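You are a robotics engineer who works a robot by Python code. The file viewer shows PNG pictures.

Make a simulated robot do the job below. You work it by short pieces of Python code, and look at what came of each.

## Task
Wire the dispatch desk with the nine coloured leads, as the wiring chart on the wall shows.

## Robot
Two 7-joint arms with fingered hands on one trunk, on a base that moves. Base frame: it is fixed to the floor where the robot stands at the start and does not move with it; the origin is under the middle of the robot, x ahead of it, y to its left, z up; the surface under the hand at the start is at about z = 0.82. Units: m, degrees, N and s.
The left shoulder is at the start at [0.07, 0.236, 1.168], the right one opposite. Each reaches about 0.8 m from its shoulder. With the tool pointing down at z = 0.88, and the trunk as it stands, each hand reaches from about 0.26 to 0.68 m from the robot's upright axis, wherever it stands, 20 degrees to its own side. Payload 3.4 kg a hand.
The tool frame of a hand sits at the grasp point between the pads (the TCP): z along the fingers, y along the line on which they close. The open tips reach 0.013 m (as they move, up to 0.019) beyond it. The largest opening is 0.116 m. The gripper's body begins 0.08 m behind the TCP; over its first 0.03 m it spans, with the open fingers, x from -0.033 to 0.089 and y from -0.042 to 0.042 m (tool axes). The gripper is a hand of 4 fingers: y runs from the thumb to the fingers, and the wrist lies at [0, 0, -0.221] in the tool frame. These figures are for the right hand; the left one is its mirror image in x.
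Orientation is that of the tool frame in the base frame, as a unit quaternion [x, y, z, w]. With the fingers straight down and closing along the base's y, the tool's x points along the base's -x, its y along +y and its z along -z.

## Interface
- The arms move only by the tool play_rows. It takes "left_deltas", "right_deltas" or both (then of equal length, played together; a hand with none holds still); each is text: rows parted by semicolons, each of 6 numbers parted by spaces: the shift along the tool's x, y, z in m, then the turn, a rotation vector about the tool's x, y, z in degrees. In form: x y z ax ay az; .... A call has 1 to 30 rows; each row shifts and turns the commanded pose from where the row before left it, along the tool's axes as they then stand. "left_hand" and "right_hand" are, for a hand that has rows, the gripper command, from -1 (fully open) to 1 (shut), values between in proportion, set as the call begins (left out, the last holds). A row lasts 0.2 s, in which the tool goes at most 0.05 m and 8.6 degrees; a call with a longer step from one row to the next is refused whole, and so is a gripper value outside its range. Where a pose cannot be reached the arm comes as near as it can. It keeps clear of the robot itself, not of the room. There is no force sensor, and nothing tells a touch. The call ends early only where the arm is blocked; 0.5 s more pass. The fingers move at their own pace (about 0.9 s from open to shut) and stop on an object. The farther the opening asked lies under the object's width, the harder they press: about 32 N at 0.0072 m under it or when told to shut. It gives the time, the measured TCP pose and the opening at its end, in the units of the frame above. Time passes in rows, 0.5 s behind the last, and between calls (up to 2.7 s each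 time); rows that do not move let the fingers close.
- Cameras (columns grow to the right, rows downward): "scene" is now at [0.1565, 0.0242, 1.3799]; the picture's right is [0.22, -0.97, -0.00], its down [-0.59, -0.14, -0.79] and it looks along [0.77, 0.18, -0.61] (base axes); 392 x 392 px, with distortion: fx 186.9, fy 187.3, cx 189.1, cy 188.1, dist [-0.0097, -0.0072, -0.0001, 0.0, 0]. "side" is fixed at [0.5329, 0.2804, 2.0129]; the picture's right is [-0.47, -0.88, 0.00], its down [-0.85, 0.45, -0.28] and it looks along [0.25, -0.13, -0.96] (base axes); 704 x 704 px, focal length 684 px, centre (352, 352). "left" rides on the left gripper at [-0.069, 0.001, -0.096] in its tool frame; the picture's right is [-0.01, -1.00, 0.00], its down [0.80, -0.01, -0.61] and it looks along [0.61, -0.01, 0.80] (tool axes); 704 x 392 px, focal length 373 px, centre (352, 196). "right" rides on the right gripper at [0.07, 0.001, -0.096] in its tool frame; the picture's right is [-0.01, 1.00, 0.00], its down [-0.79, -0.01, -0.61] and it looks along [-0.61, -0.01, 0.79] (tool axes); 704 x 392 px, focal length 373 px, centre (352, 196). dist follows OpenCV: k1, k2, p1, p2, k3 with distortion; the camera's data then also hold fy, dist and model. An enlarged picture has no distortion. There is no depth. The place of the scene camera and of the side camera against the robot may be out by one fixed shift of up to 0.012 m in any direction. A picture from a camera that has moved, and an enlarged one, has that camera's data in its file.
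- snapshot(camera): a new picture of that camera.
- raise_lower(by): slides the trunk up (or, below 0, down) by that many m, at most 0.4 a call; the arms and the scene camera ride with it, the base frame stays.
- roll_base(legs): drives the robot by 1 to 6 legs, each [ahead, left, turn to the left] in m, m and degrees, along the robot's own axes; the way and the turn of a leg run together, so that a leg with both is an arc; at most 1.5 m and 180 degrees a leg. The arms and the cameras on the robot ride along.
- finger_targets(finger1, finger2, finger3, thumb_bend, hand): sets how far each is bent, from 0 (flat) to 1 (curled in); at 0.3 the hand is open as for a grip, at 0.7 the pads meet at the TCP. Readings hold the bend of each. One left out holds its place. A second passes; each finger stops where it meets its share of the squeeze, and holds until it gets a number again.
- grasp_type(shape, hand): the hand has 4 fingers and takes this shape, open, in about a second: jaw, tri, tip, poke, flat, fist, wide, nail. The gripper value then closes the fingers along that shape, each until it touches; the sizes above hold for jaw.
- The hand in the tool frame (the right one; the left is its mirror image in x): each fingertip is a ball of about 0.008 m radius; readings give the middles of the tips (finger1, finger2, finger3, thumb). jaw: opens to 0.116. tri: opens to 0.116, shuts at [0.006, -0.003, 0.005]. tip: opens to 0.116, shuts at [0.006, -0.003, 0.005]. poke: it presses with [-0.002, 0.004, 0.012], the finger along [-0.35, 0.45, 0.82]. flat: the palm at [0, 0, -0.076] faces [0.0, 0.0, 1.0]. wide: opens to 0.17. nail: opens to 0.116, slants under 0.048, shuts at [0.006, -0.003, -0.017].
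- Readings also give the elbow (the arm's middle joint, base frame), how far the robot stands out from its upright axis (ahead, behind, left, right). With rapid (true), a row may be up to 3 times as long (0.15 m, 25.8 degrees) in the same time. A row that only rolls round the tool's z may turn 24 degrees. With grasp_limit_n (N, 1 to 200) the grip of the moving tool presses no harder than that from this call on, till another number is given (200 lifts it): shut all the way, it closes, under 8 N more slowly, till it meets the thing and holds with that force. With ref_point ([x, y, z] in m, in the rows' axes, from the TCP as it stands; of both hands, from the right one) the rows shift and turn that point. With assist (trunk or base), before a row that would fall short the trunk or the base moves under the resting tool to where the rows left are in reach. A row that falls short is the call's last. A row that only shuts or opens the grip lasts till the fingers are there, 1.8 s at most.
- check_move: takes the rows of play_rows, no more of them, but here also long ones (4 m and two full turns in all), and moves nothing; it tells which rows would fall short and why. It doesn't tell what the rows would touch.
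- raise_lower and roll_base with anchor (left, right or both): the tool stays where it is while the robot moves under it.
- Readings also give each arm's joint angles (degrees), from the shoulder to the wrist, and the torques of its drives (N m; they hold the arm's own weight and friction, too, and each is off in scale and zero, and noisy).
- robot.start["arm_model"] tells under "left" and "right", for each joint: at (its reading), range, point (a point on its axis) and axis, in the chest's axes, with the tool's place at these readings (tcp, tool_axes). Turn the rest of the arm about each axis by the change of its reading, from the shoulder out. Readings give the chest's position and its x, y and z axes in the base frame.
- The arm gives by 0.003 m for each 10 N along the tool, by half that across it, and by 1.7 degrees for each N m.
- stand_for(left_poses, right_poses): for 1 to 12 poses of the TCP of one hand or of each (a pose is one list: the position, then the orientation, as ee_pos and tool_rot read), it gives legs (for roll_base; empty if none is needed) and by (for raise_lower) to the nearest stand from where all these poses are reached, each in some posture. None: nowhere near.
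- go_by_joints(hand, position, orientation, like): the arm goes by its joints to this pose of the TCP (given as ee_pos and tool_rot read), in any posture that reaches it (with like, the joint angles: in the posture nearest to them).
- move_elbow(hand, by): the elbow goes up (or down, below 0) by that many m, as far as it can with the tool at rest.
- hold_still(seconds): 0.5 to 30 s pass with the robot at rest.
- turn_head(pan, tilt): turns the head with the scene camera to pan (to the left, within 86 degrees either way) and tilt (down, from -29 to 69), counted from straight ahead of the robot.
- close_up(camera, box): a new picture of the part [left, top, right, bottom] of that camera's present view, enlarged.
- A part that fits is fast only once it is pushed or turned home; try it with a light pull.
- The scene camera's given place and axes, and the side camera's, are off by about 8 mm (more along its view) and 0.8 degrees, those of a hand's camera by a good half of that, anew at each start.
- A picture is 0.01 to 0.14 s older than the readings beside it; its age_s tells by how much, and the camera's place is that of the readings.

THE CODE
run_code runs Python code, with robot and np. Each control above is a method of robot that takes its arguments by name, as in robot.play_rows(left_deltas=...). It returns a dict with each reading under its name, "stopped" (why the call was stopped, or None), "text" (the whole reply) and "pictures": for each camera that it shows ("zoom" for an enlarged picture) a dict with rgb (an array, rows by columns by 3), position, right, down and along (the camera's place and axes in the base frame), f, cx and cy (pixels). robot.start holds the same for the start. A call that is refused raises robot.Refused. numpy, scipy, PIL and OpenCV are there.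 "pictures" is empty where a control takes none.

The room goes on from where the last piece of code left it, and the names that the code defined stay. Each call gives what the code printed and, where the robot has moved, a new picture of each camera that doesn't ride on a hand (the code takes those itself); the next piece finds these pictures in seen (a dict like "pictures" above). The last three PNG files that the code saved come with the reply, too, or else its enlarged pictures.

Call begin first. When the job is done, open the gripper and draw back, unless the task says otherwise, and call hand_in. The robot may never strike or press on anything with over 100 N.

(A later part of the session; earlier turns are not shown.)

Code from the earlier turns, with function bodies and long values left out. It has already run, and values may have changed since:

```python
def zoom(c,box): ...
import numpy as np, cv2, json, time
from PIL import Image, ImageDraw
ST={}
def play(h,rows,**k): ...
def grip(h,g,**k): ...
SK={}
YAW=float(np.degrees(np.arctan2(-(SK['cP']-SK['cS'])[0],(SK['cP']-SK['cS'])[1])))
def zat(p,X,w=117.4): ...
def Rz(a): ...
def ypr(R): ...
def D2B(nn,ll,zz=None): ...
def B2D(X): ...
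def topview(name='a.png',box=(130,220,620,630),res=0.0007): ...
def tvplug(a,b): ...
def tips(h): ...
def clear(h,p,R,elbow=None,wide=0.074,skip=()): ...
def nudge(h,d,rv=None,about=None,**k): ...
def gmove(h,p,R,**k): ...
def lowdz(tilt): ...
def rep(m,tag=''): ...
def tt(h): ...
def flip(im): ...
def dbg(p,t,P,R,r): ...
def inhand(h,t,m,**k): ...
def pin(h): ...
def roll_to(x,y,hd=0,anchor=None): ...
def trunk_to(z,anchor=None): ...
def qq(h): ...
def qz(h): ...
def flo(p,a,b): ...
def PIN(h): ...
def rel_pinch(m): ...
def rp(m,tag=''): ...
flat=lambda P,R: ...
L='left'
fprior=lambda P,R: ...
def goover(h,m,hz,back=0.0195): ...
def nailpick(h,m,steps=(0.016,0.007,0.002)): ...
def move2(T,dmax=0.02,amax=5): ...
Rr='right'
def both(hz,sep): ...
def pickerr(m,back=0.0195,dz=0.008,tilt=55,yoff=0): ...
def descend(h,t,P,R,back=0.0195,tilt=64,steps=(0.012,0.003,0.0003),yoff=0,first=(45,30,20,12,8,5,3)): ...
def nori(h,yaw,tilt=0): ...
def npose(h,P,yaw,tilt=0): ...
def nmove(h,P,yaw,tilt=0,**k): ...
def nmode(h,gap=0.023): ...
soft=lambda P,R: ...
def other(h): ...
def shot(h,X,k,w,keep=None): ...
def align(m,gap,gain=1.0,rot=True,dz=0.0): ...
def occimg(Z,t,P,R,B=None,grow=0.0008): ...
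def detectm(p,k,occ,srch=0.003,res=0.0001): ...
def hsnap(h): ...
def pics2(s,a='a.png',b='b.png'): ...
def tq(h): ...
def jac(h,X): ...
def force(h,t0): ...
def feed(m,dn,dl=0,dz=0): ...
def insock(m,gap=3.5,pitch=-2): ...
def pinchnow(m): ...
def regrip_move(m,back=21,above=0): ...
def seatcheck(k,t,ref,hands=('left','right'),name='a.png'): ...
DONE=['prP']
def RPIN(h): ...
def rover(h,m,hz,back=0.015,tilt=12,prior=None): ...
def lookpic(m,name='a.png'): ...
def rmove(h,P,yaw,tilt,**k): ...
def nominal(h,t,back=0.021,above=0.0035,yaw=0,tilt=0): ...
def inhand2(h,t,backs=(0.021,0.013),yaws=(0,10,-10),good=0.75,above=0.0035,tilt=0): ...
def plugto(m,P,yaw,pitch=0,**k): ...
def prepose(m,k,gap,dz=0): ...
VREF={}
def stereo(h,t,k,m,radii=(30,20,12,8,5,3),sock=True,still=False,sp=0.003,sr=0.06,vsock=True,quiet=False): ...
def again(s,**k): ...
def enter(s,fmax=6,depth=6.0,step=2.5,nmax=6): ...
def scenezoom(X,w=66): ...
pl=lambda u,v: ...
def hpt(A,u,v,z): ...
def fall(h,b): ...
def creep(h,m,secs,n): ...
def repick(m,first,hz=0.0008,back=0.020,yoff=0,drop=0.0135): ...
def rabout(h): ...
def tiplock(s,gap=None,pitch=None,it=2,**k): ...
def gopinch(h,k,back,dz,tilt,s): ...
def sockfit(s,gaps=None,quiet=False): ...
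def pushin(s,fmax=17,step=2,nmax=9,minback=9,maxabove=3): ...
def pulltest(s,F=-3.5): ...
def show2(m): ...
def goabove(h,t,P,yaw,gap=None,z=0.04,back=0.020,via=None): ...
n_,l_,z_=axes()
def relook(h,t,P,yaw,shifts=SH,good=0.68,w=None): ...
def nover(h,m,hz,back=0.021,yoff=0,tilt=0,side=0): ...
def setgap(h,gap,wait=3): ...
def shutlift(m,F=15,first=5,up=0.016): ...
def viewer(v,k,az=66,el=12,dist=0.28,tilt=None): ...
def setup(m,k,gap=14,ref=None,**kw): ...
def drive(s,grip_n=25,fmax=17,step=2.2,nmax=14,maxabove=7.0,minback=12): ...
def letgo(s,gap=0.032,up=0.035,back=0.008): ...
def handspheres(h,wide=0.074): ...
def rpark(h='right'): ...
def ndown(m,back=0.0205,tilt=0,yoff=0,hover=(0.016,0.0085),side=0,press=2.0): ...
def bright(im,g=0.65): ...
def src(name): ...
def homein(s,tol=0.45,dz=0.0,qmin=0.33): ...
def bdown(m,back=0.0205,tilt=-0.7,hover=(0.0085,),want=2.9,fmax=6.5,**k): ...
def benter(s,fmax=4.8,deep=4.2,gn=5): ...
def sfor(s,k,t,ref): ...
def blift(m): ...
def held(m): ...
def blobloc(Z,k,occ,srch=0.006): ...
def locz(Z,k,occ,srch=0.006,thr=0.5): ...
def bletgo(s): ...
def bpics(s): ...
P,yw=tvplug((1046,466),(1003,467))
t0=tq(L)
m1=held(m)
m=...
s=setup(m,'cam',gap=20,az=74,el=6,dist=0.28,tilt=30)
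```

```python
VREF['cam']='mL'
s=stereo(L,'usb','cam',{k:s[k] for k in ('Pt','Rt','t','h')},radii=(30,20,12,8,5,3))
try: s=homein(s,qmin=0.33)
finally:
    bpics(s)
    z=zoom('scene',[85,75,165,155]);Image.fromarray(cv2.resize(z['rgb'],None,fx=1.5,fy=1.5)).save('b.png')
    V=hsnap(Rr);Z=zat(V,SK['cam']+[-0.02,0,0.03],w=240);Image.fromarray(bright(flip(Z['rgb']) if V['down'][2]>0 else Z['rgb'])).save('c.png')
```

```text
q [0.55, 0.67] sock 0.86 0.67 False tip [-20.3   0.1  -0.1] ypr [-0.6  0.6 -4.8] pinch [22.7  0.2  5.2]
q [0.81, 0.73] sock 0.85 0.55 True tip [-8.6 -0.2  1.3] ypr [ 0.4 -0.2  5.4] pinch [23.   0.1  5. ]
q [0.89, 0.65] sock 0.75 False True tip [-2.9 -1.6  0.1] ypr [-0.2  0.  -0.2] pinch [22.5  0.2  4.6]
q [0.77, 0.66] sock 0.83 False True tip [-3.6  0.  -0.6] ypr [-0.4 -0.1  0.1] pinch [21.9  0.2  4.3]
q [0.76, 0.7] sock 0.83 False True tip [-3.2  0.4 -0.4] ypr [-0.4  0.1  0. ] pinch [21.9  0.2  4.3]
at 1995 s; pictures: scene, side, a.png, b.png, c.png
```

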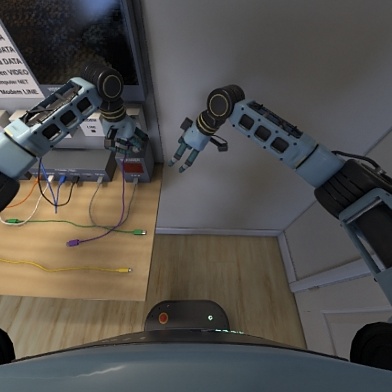

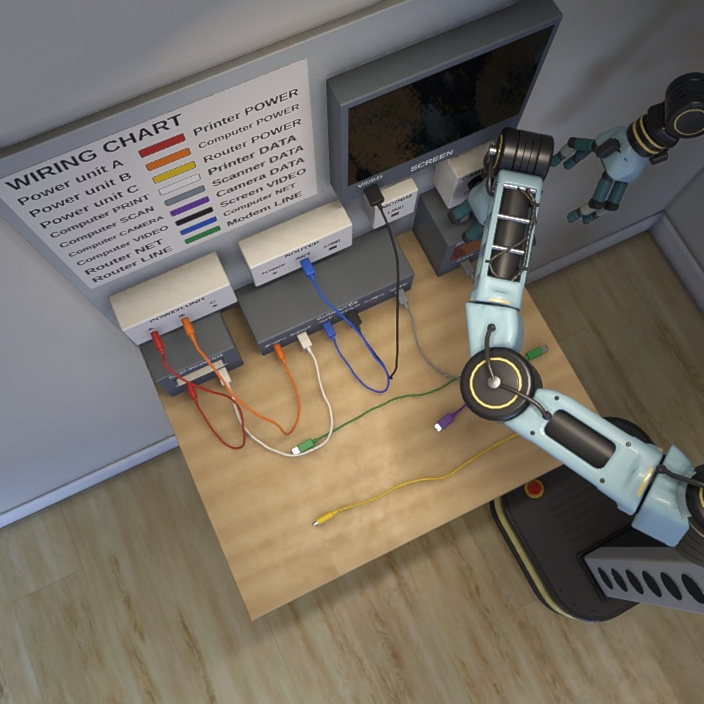

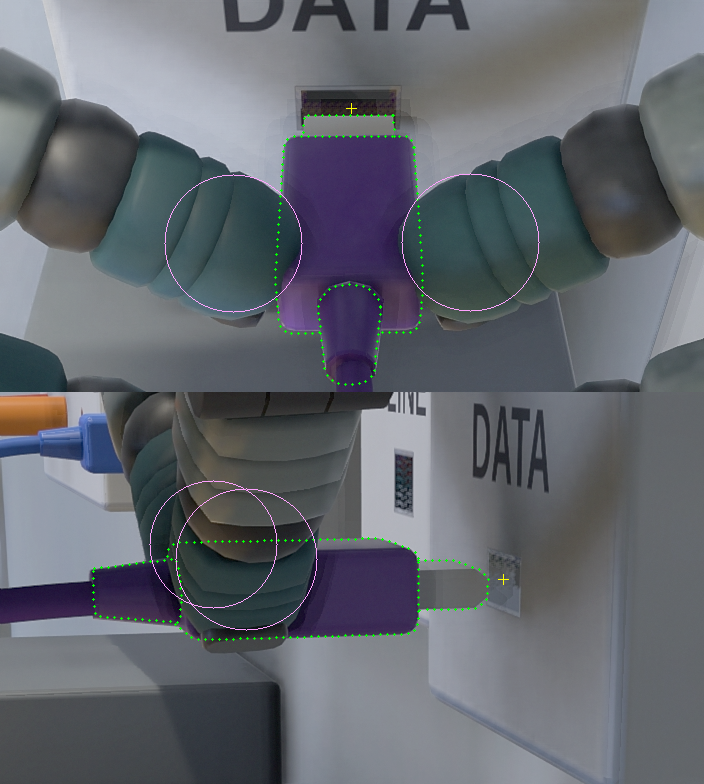

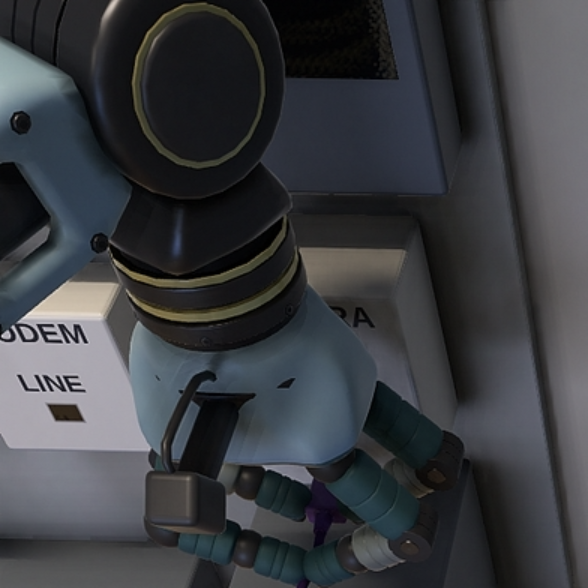

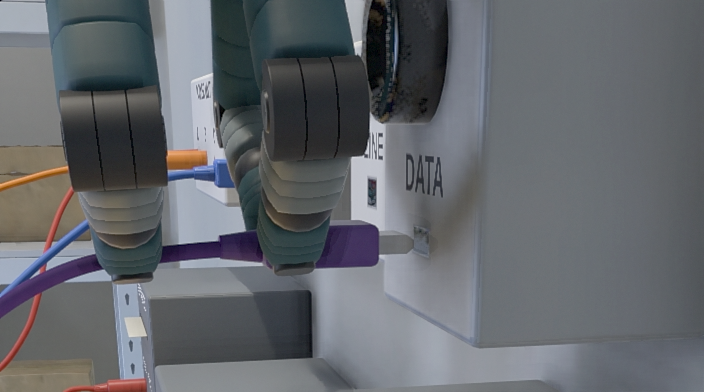

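```python
try: s=drive(s,grip_n=None,fmax=14,maxabove=7.5)
finally:
    bpics(s)
    V=hsnap(Rr);Z=zat(V,SK['cam']+[-0.02,0,0.03],w=240);Image.fromarray(bright(flip(Z['rgb']) if V['down'][2]>0 else Z['rgb'])).save('c.png')
```

```text
fed 2.2 moved [2.4 1.2 2.3] F [ 0.  -0.1  0.5]
q [0.6, 0.39] sock 0.75 False True tip [-3.3  1.8  0. ] ypr [-0.7  1.1 -3.5] pinch [20.3  0.2  2.7]
  fed 2.2 moved [ 0.7 -0.6  0. ] F [0.2 0.2 0.2]
q [0.51, 0.28] sock 0.75 False True tip [-2.7  2.2 -0.1] ypr [-0.6  1.5 -3.4] pinch [19.7  0.2  2.1]
  fed 2.2 moved [ 1.7 -1.5 -0.5] F [ 4.1 -1.8  0.6]
q [0.35, 0.79] depth 1.8 ypr [1.3 1.2 1.7] pinch [24.6 -4.   1.4] adc [-1.6  5.3 -2.9]
  fed 2.2 moved [1.  0.9 1.1] F [ 7.2 -2.1  0.2]
q [0.25, 0.67] depth 3.2 ypr [ 1.2  2.3 -1.4] pinch [23.8 -4.2  4.2] adc [-1.6  5.3 -2.9]
  fed 2.2 moved [ 3.1 -0.1  0.7] F [ 9.  -1.8 -0. ]
q [0.29, 0.69] depth 4.5 ypr [ 0.8  3.2 -1.4] pinch [22.6 -5.4  2.1] adc [-1.6  5.3 -2.9]
  fed 2.2 moved [-0.1 -1.3 -0.1] F [12.5 -1.9 -0.4]
q [0.4, 0.72] depth 6.4 ypr [ 1.9  4.  -0.7] pinch [25.2 -3.8  3.5] adc [-1.6  5.3 -2.9]
  fed 2.2 moved [ 3.1  0.2 -2.3] F [ 9.5 -1.9 -0.5]
q [0.8, 0.69] depth 9.1 ypr [1.9 0.5 0.2] pinch [22.7  0.3  5.3] adc [-0.5  2.2 -1.2]
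  fed 2.2 moved [0.3 0.3 0.2] F [11.5 -2.2  1. ]
q [0.8, 0.72] depth 9.9 ypr [1.2 0.8 0.8] pinch [22.3  0.4  5.2] adc [ 0.4  2.1 -1.4]
  fed 2.2 moved [ 1.5  0.6 -0.1] F [16.6 -1.7 -0.3]
q [0.74, 0.67] depth 9.5 ypr [-0.1  2.3  0.6] pinch [20.9  0.2  4.1] adc [-0.3  1.8 -3.6]
at 2009 s; pictures: scene, side, a.png, c.png
```

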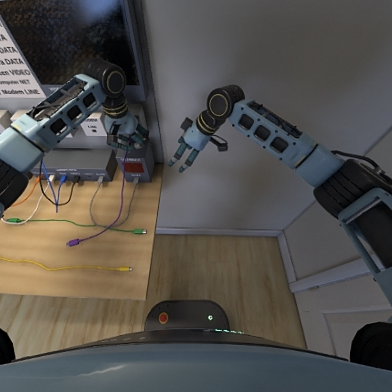

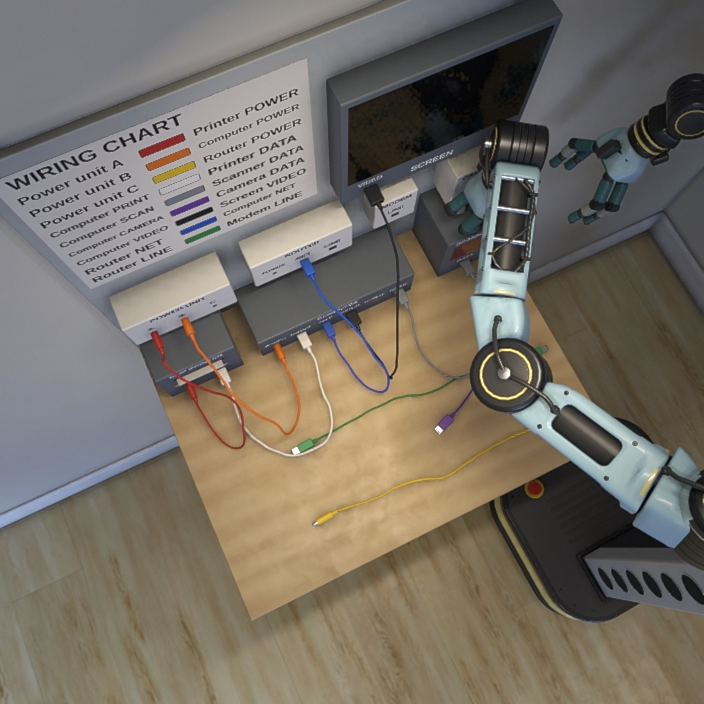

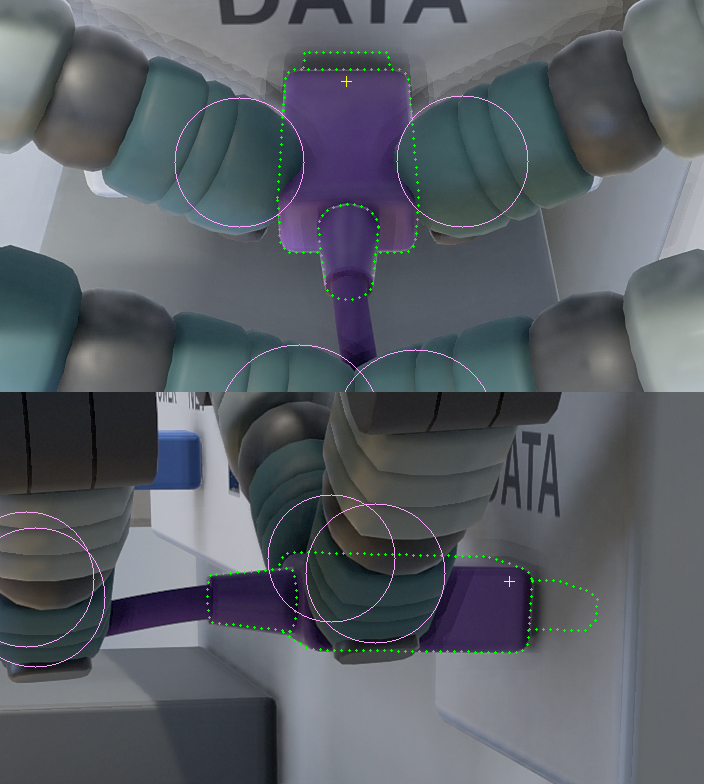

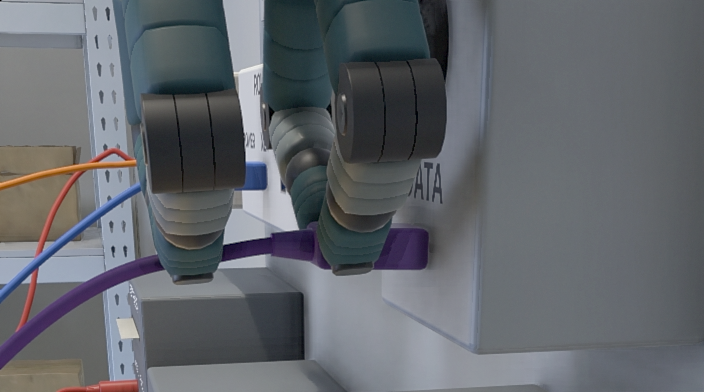

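```python
VREF['cam']=None;s['rdc']=None
s=pulltest(s,F=-3)
setgap(L,0.028)
nudge(L,-0.025*n_+0.004*z_,dmax=0.008)
nudge(L,-0.01*n_+0.025*z_,dmax=0.008)
A=hsnap(L);Image.fromarray(bright(flip(A['rgb']) if A['down'][2]>0 else A['rgb'])).save('a.png')
V=hsnap(Rr);Z=zat(V,SK['cam']+[-0.015,0,0.005],w=120);Image.fromarray(bright(flip(Z['rgb']) if V['down'][2]>0 else Z['rgb'])).save('c.png')
```

```text
fed -3.5 moved [-0.4 -0.  -0.2] F [10.2 -2.1  1.2]
  fed -3.5 moved [-0.6  0.3 -0.4] F [ 1.  -2.7  1.1]
  fed -2 moved [-0.2 -0.  -0.1] F [-0.8 -3.4  0.3]
  fed -2 moved [ 0.2 -0.7  0.7] F [-5.6 -2.3  1. ]
q [0.79, 0.67] depth 9.9 ypr [ 0.5  0.2 -0.5] pinch [22.3  0.3  4.3] adc [ 1.1  1.2 -2.8]
  fed 1.5 moved [-0.   0.1 -0.1] F [-3.4 -1.4  0.1]
at 2017 s; pictures: scene, side, a.png, c.png
```

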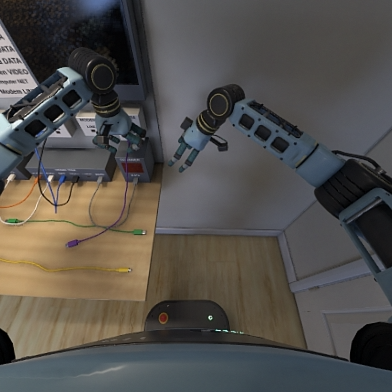

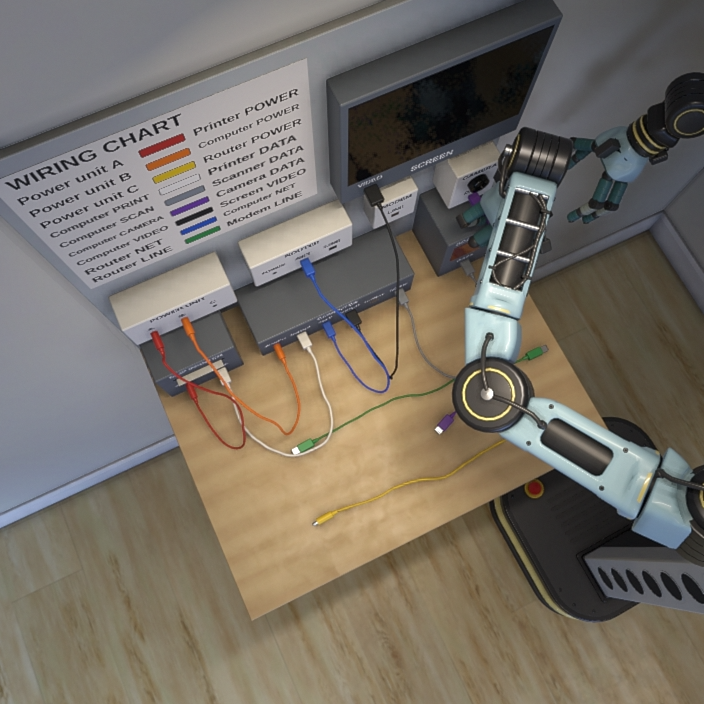

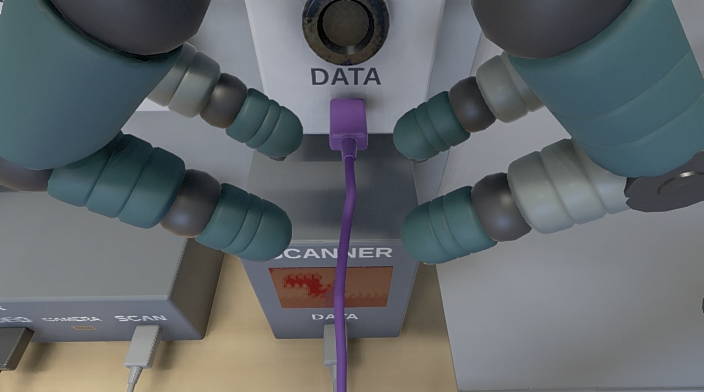

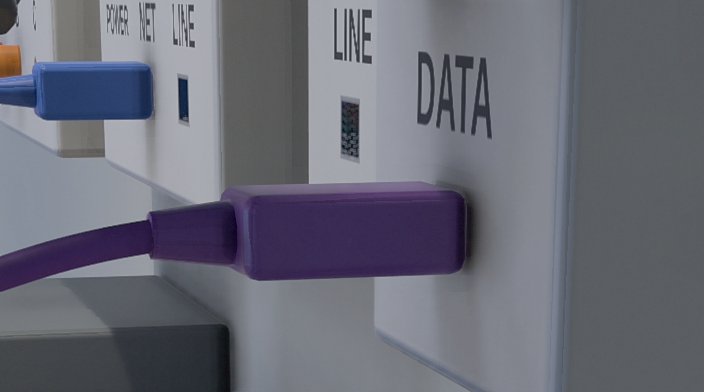

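```python
DONE.append('cam')
nmove(L,D2B(0.76,-0.11,1.08),YAW,quiet=True,dmax=0.025)
gmove(Rr,*rpark(),quiet=True)
nmove(L,D2B(0.62,0.0,1.08),20,quiet=True)
nmove(L,D2B(0.56,0.22,1.05),60,quiet=True)
topview('a.png')
```

```text
at 2027 s; pictures: scene, side, a.png
```

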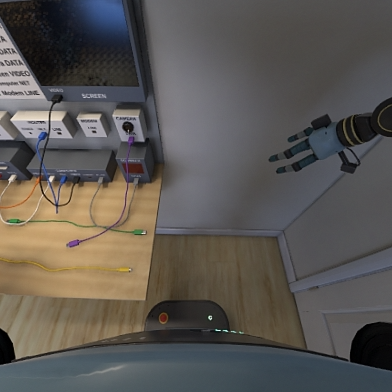

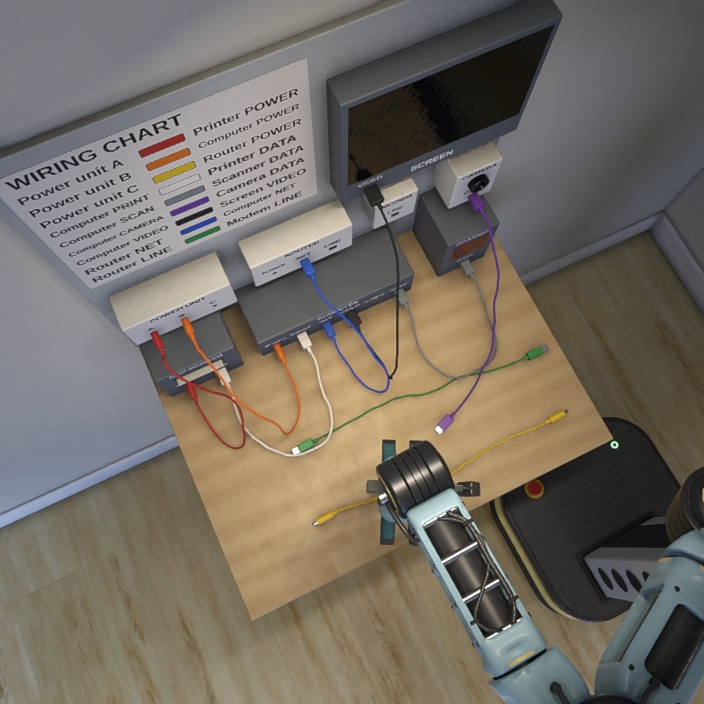

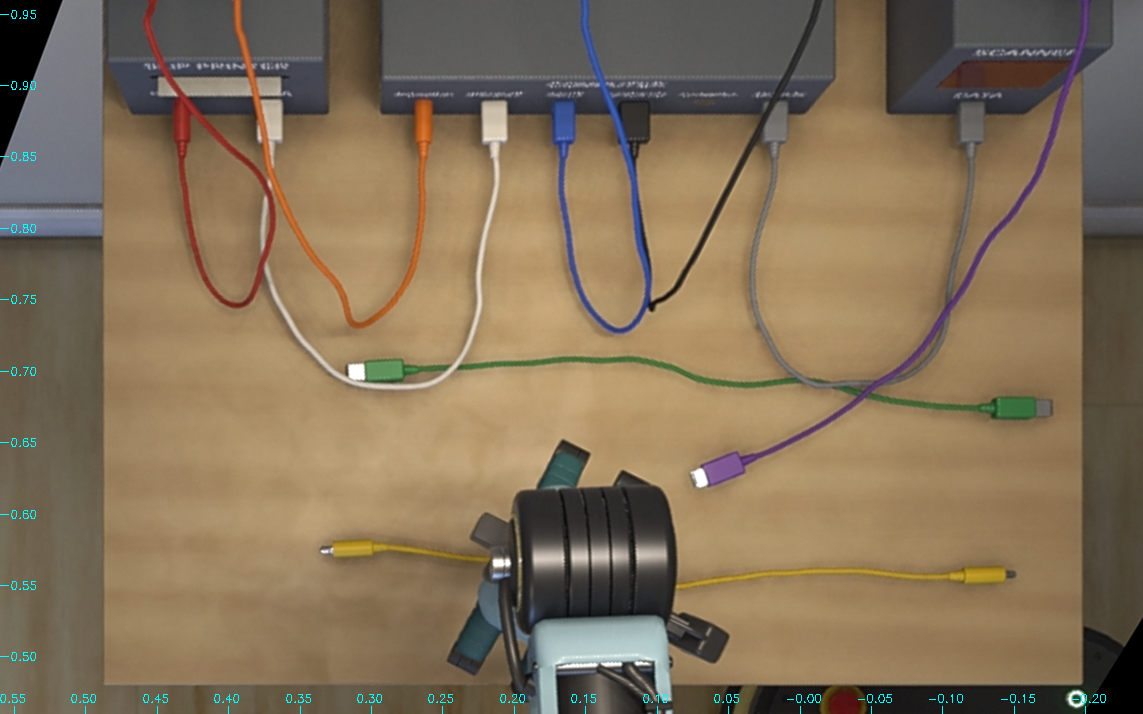

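```python
P,yw=tvplug((705,475),(743,462));print(B2D(P),yw)
m=goabove(L,'usb',P,yw,0.025,via=0.96)
m=ndown(m,back=0.0208,press=2.5)
lookpic(m,'b.png')
m=shutlift(m,F=16)
lookpic(m)
```

```text
[0.627  0.0662 0.8239] 106.32871285922317
tips [[-18.9, 19.6, -17.2], [18.8, 20.4, -17.5], [18.8, -20.0, -17.6], [-18.8, -20.3, -17.0]]
left err mm [-3.3 -0.8 -0.2] deg [ 0.  -0.2  0.2] q [51, 81, -83, 119, 68, -66, 60] elbow [0.43 0.17 1.2 ]
q [0.87] nl [0.6268 0.0676] yaw 108.4 pinch [22.   1.9 37.3]
q [0.89] nl [0.6269 0.0677] yaw 108.4 pinch [21.1 -1.4 15. ]
q [0.9] nl [0.6262 0.0669] yaw 108.6 pinch [22.4 -1.3  6.9]
q [0.9] nl [0.6261 0.0671] yaw 108.5 pinch [20.8  0.1  4.4]
   Fz 0.4
   Fz -0.8
   Fz -4.8
q [0.91] nl [0.626  0.0671] yaw 108.5 pinch [20.8  0.2  5. ]
[[-19.1, 10.7, -16.3], [18.4, 15.1, -17.2], [19.3, -15.5, -16.7], [-19.3, -10.0, -16.3]]
[[-18.7, 7.2, -18.0], [18.9, 14.0, -18.2], [19.1, -14.3, -19.3], [-18.8, -4.5, -17.5]]
in hand q [0.88] pinch [22.14  0.06  5.02] yaw/pitch/roll in hand [ 2.6   1.89 -0.04]
at 2041 s; pictures: scene, side, b.png, a.png
```

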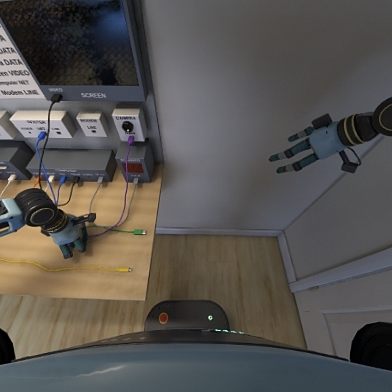

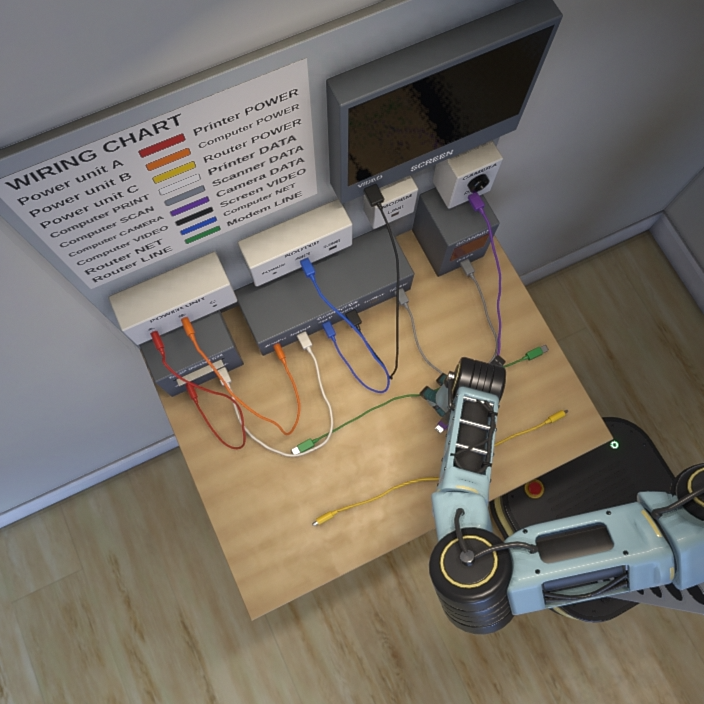

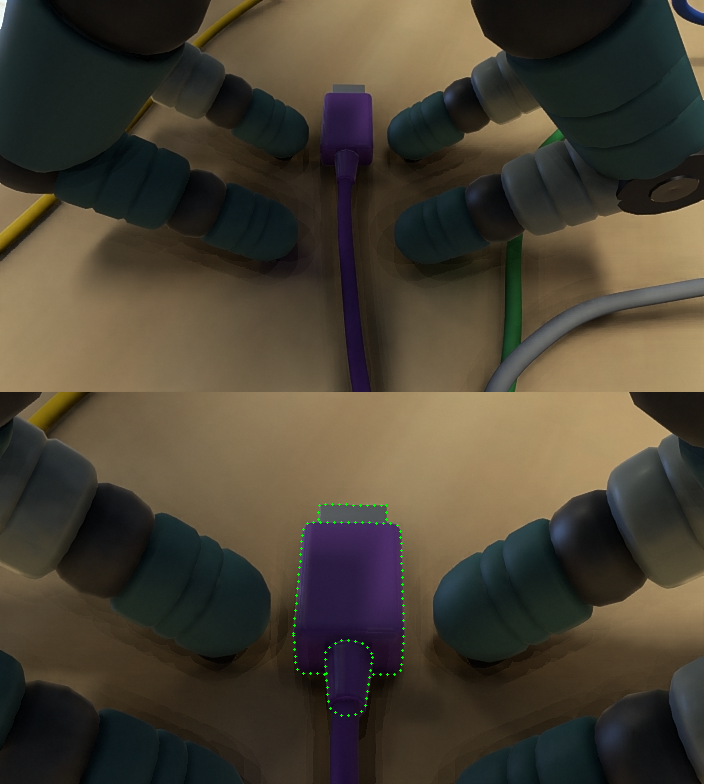

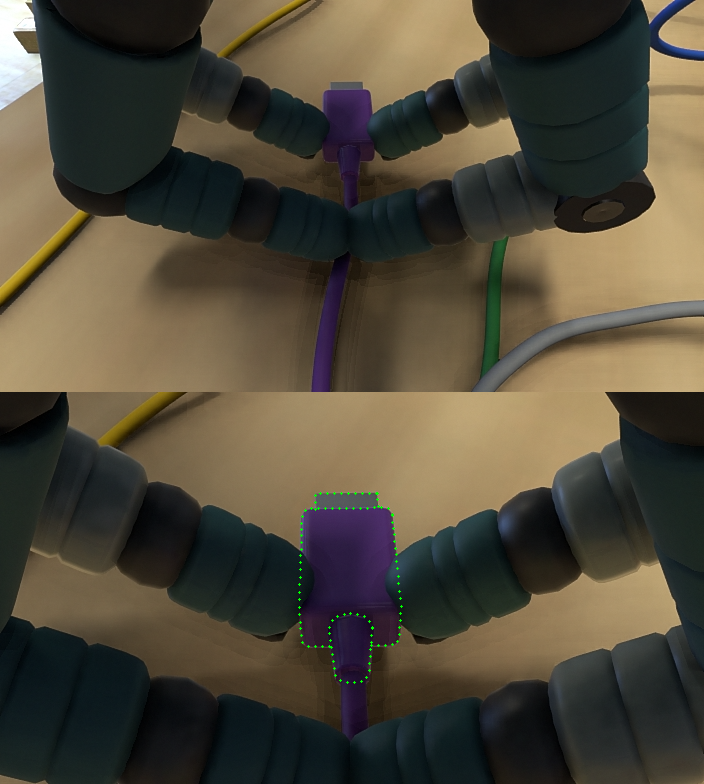

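```python
plugto(m,D2B(0.66,0.04,0.90),85,quiet=True,dmax=0.025)
plugto(m,D2B(0.74,0.0,0.91),30,quiet=True,dmax=0.025)
plugto(m,D2B(0.825,0.01,0.885),YAW,quiet=True,dmax=0.025)
play(L,[[0]*6]*2,grasp_limit_n=22)
t0=tq(L)
plugto(m,D2B(0.835,0.072,0.875),YAW,dmax=0.012);print(force(L,t0))
m1=held(m)
if m1['q'][0]>0.55: m=m1
s=setup(m,'cC',gap=14,az=68,el=14,dist=0.42)
pics2(s)
```

```text
left err mm [-2.2 -0.4  2.4] deg [-0.1 -0.  -0.1] q [61, 60, -79, 82, 77, -72, -72] elbow [0.51 0.12 1.17]
[ 0.3  0.4 -1.2]
2052.7 [0.81] [23.09  0.7   5.35] [-3.36 -0.21 -0.19] [  7.2  13.3 -12.4  -4.5]
viewer [ 0.766 -0.208  0.911] [(66.5, 'scanner', 0), (68.8, 'table', 8)]
left [-0.5 -0.4 -0.9] [-0.2  0.   0.3] [62, 54, -82, 73, 78, -70, -74]
right [-0.5  0.5  1.2] [ 0.3 -0.3  0.1] [53, 18, -74, 94, 55, -61, -89]
q [0.87, 0.72] sock 0.75 0.6 False tip [-14.5  -0.9   0.9] ypr [-0.5 -0.  -0.5] pinch [22.   0.8  4.5]
at 2060 s; pictures: scene, side, a.png, b.png
```

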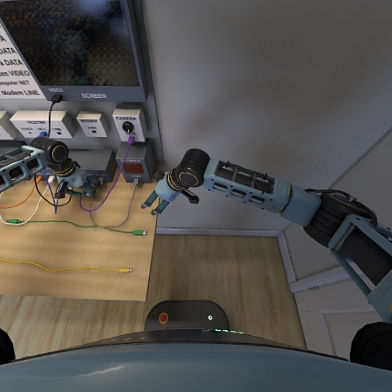

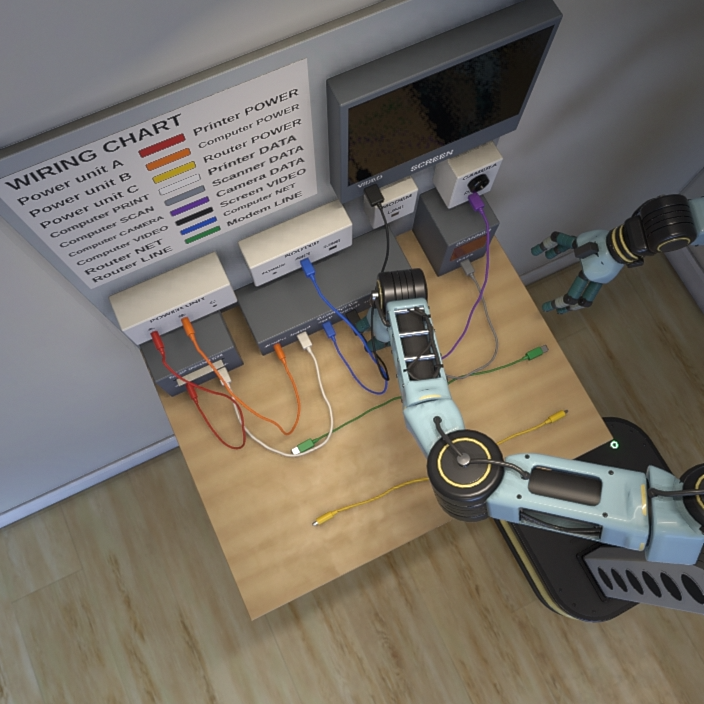

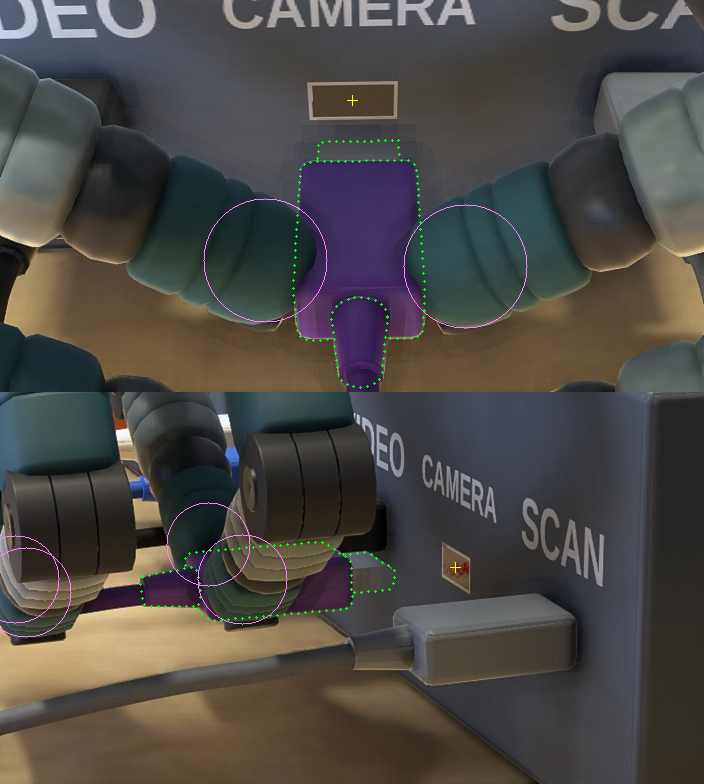

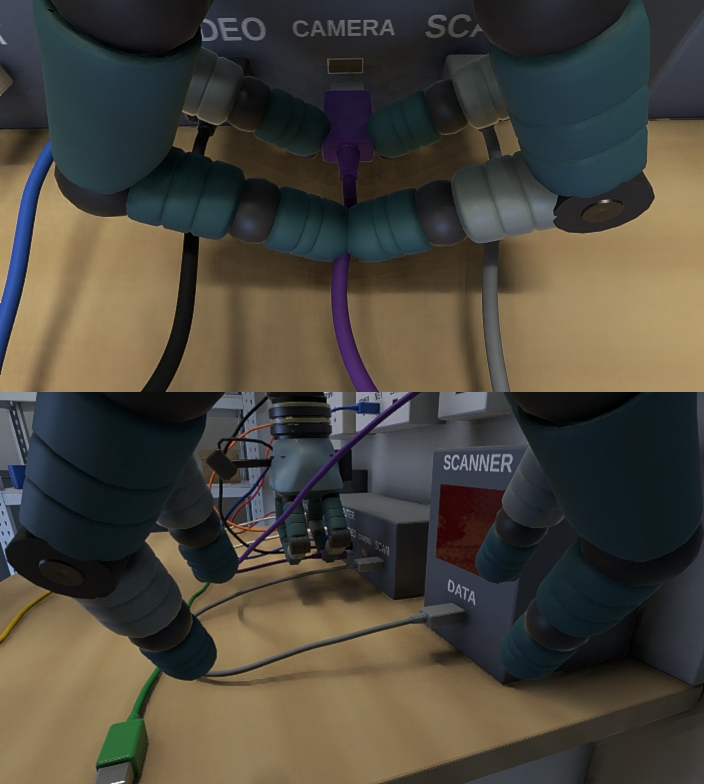

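```python
try:
    s=homein(s,qmin=0.33)
    s=drive(s,grip_n=None,fmax=14,maxabove=7.5)
finally: bpics(s)
```

```text
q [0.78, 0.47] sock 0.75 0.53 False tip [-8.  -0.1  0.2] ypr [ 0.2  0.6 -0.7] pinch [20.9  0.8  3.6]
q [0.81, 0.67] sock 0.77 False False tip [-2.8 -0.4 -0.4] ypr [0.1 0.4 0.2] pinch [20.9  0.8  3.4]
  fed 2.2 moved [ 2.1  1.9 -1.1] F [-0.6  0.2  0.9]
q [0.93, 0.55] sock 0.68 False False tip [-0.6 -0.3 -0.7] ypr [0.1 0.8 0.6] pinch [20.8  0.8  3.3]
  fed 2.2 moved [ 2.3 -0.5  2.5] F [1.1 0.1 0.7]
q [0.87, 0.82] depth 1.0 ypr [0.  0.9 0.8] pinch [21.2  0.7  4.2] adc [ 0.9  1.  -1.2]
  fed 2.2 moved [ 0.  -0.6 -1.3] F [ 2.8 -0.   1.1]
q [0.84, 0.88] depth 2.2 ypr [0.3 1.6 0.6] pinch [20.5 -0.1  3.8] adc [1.4 1.3 0.2]
  fed 2.2 moved [1.7 0.7 1.3] F [5.9 0.7 1.6]
q [0.86, 0.75] depth 5.2 ypr [-0.8  1.2  0.5] pinch [20.9  0.5  5. ] adc [ 0.5  0.7 -3.4]
  fed 2.2 moved [ 2.  -0.9 -1.6] F [7.5 0.3 0.9]
q [0.83, 0.85] depth 5.8 ypr [-0.5  2.   0.8] pinch [20.7  0.5  4.9] adc [ 1.9  0.8 -1. ]
  fed 2.2 moved [1.2 0.9 0.7] F [11.   0.7  0.3]
q [0.86, 0.8] depth 6.9 ypr [-0.8  1.5  0.7] pinch [20.4  0.5  4.8] adc [ 3.1  0.5 -1.2]
  fed 2.2 moved [ 3.5  0.8 -1. ] F [7.6 0.3 1.6]
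q [0.85, 0.61] depth 8.7 ypr [-0.3  0.5  0.7] pinch [20.4  0.5  4.7] adc [-0.2  0.6 -1.9]
  fed 2.2 moved [ 0.2 -0.1  0.1] F [11.  -0.7  1.2]
q [0.84, 0.62] depth 8.8 ypr [-0.1  0.5  0.7] pinch [20.3 -0.2  4.6] adc [-0.3  0.7 -1.8]
  fed 2.2 moved [0.7 0.7 1.5] F [16.7  1.5  1.9]
q [0.83, 0.77] depth 8.9 ypr [-0.4  0.4  0.9] pinch [20.2  0.9  4.5] adc [ 0.9  1.5 -0.9]
at 2075 s; pictures: scene, side, a.png
```

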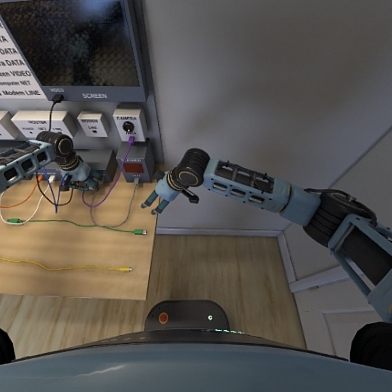

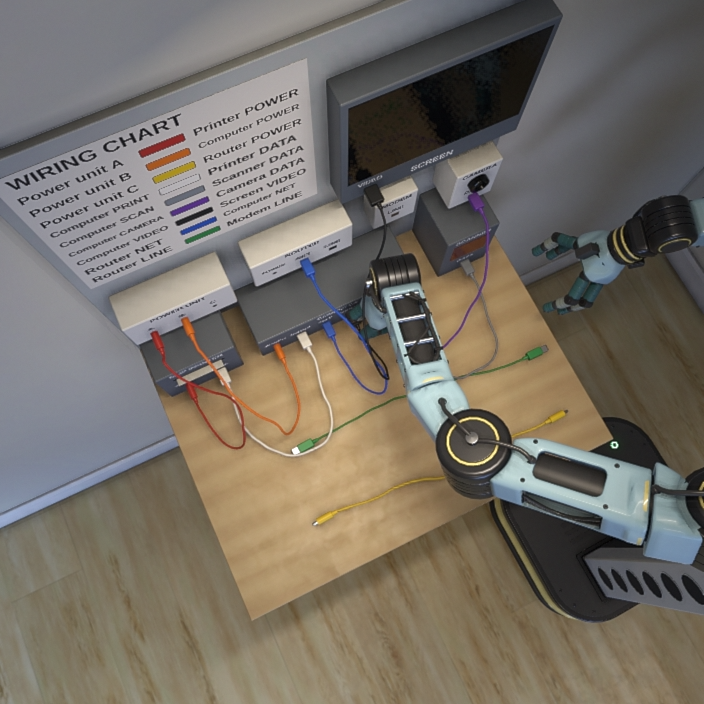

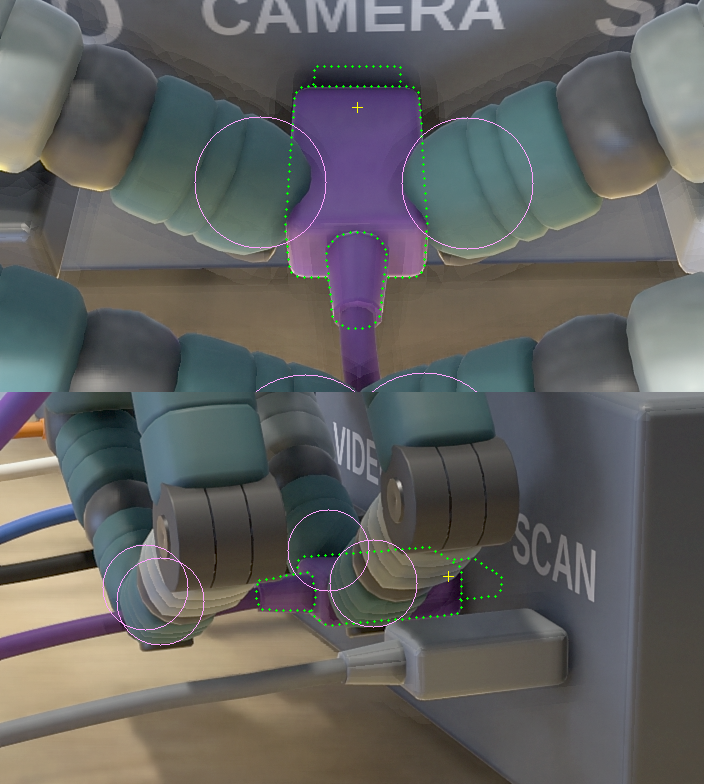

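```python
s=pulltest(s,F=-3)
if s['tip'][0]>7.6:
    s=letgo(s,gap=0.023,up=0.028,back=0.010)
    bpics(s)
    t0=tq(L)
    nmove(L,D2B(0.835,0.015,0.89),YAW,quiet=True,dmax=0.012)
    V=hsnap(Rr);Z=zat(V,SK['cC']+[-0.02,0,0.0],w=150);Image.fromarray(bright(flip(Z['rgb']) if V['down'][2]>0 else Z['rgb'])).save('b.png')
    nmove(L,D2B(0.81,0.005,1.03),YAW,quiet=True,dmax=0.02)
else: bpics(s)
```

```text
fed -3.5 moved [-0.2 -0.2 -0.1] F [11.7 -1.4  1.1]
  fed -3.5 moved [-1.4  0.  -0.8] F [ 1.7 -2.2  1.2]
  fed -2 moved [-0.5  0.  -0. ] F [-4.  -1.2  0.5]
q [0.87, 0.86] depth 8.9 ypr [-0.   0.5  0.7] pinch [20.8 -0.4  3.4] adc [-0.2  1.4 -0.9]
  fed 1.5 moved [0.1 0.1 0. ] F [-1.6 -0.6  0.5]
q [0.89, 0.95] depth 8.9 ypr [-0.2  0.4  0.5] pinch [30.5  0.7 30.5] adc [ 1.1  0.3 -2.4]
at 2084 s; pictures: scene, side, a.png, b.png
```

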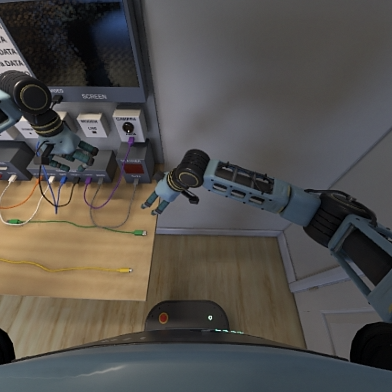

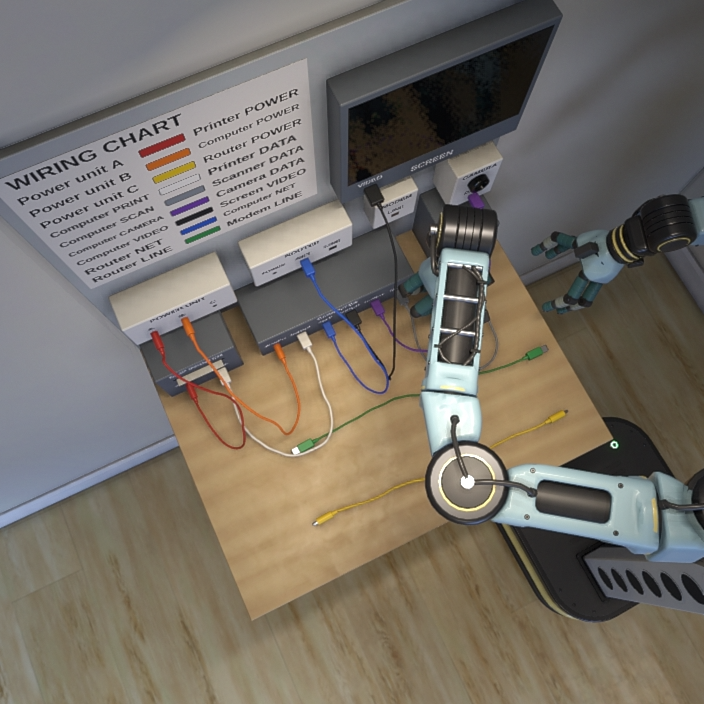

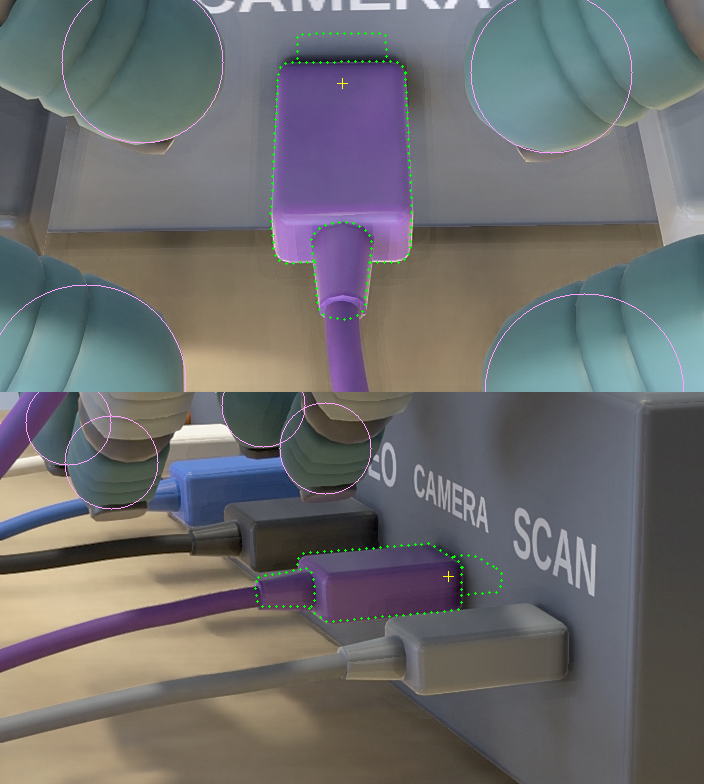

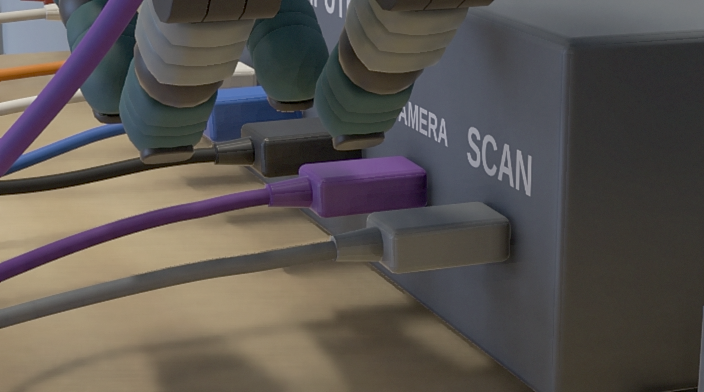

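```python
DONE.append('cC')
nmove(L,D2B(0.66,0.0,1.06),YAW,quiet=True)
gmove(Rr,*rpark(),quiet=True)
roll_to(0.17,-0.16)
nmove(L,D2B(0.48,0.40,1.05),20,quiet=True)
topview('a.png');print(DONE)
```

```text
base (0.1677, -0.1595, -0.8) None
['prP', 'pA', 'cN', 'rN', 'cV', 'scr', 'cPr', 'prD', 'cP', 'pB', 'cS', 'sc', 'cam', 'cC']
at 2094 s; pictures: scene, side, a.png
```

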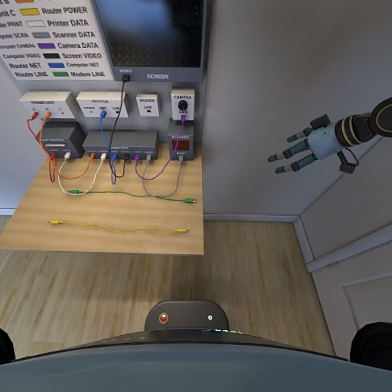

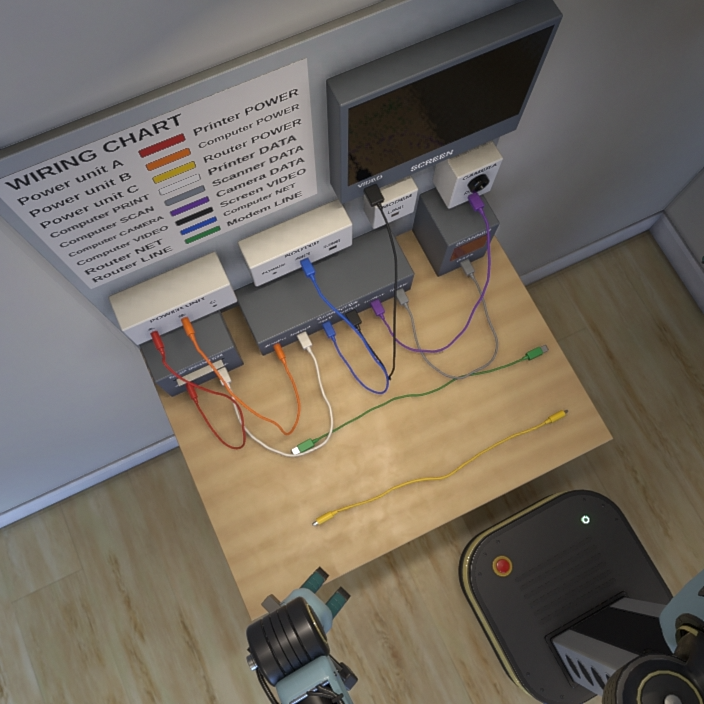

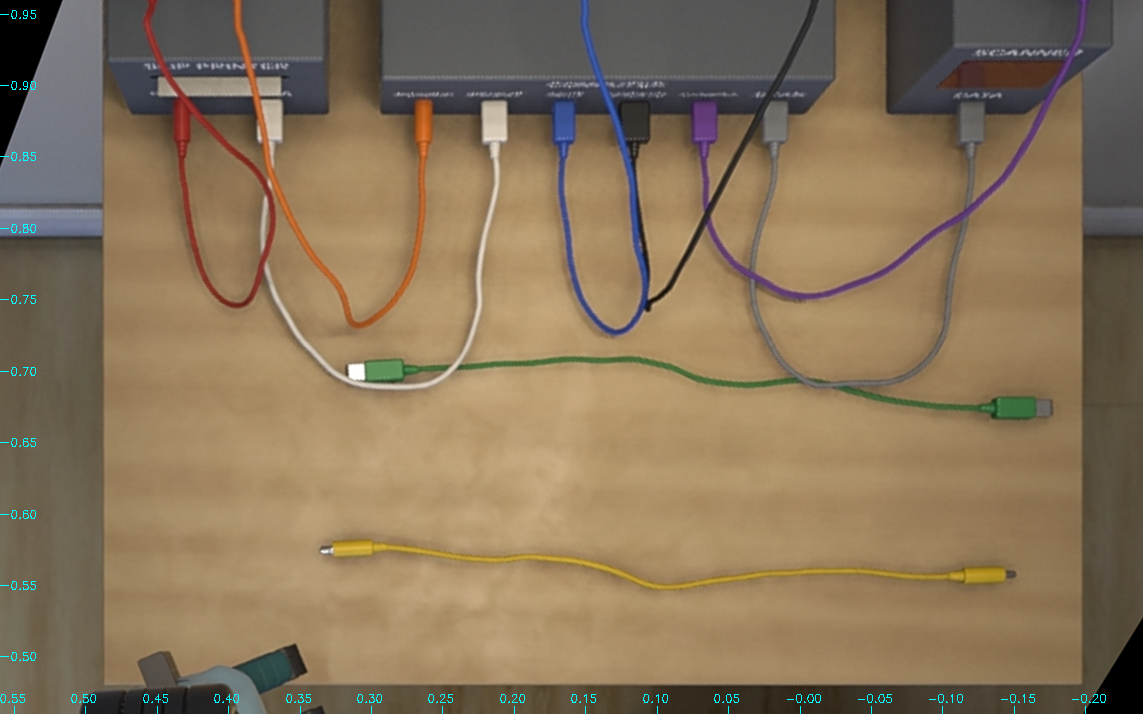

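```python
P,yw=tvplug((333,550),(373,548));print(B2D(P),yw)
roll_to(0.2,0.08)
m=goabove(L,'bar',P,yw,0.021,via=0.95)
m=nover(L,m,0.016,back=0.0205,tilt=-0.7)
m=bdown(m,fmax=4.5)
grip(L,1,grasp_limit_n=2);print((tips(L)*1000).round(1).tolist(),ST['clock'])
play(L,[[0]*6]);print((tips(L)*1000).round(1).tolist())
m=relook(L,'bar',m['P'],ypr(m['R'])[0]);lookpic(m,'b.png')
m=blift(m);lookpic(m)
```

```text
[0.5746 0.3266 0.8239] 90.30503071562566
base (0.2031, 0.0823, -0.9) None
tips [[-19.3, 19.4, -16.5], [19.2, 18.0, -17.7], [19.0, -17.6, -17.2], [-19.2, -17.8, -18.2]]
left err mm [-0.6 -0.6 -1.2] deg [ 0.1 -0.1  0.1] q [57, 54, -86, 115, 63, -78, 64] elbow [0.44 0.52 1.14]
q [0.86] nl [0.5749 0.3277] yaw 90.4 pinch [21.   0.9 38.9]
q [0.89] nl [0.5744 0.3274] yaw 90.4 pinch [20.4 -1.4 14.5]
q [0.9] nl [0.5745 0.3271] yaw 90.4 pinch [20.3 -0.3  7.3]
q [0.87] nl [0.575  0.3266] yaw 90.4 pinch [20.8  0.5  3.7]
   Fz 0.9
q [0.88] nl [0.5752 0.3266] yaw 90.4 pinch [20.6  0.4  4.5]
   Fz -2.0
q [0.89] nl [0.5753 0.3268] yaw 90.5 pinch [20.6  0.5  4.1]
   Fz -5.7
[[-19.3, 10.9, -17.3], [19.4, 12.9, -16.8], [19.3, -12.0, -17.2], [-19.0, -8.5, -16.9]] 2108.2
[[-19.2, 9.5, -18.0], [19.2, 12.7, -17.8], [19.3, -12.0, -18.1], [-19.6, -6.0, -17.6]]
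q [0.81] nl [0.5754 0.3267] yaw 93.8 pinch [20.5  0.1  3.8]
[0.77] [20.21  0.01  3.89] [93.66  3.83  0.19] [  9.2  12.7 -12.   -6.3]
[0.78] [20.32  0.01  4.05] [93.53  3.85  0.17] [  9.2  12.7 -12.   -6.3]
at 2113 s; pictures: scene, side, b.png, a.png
```

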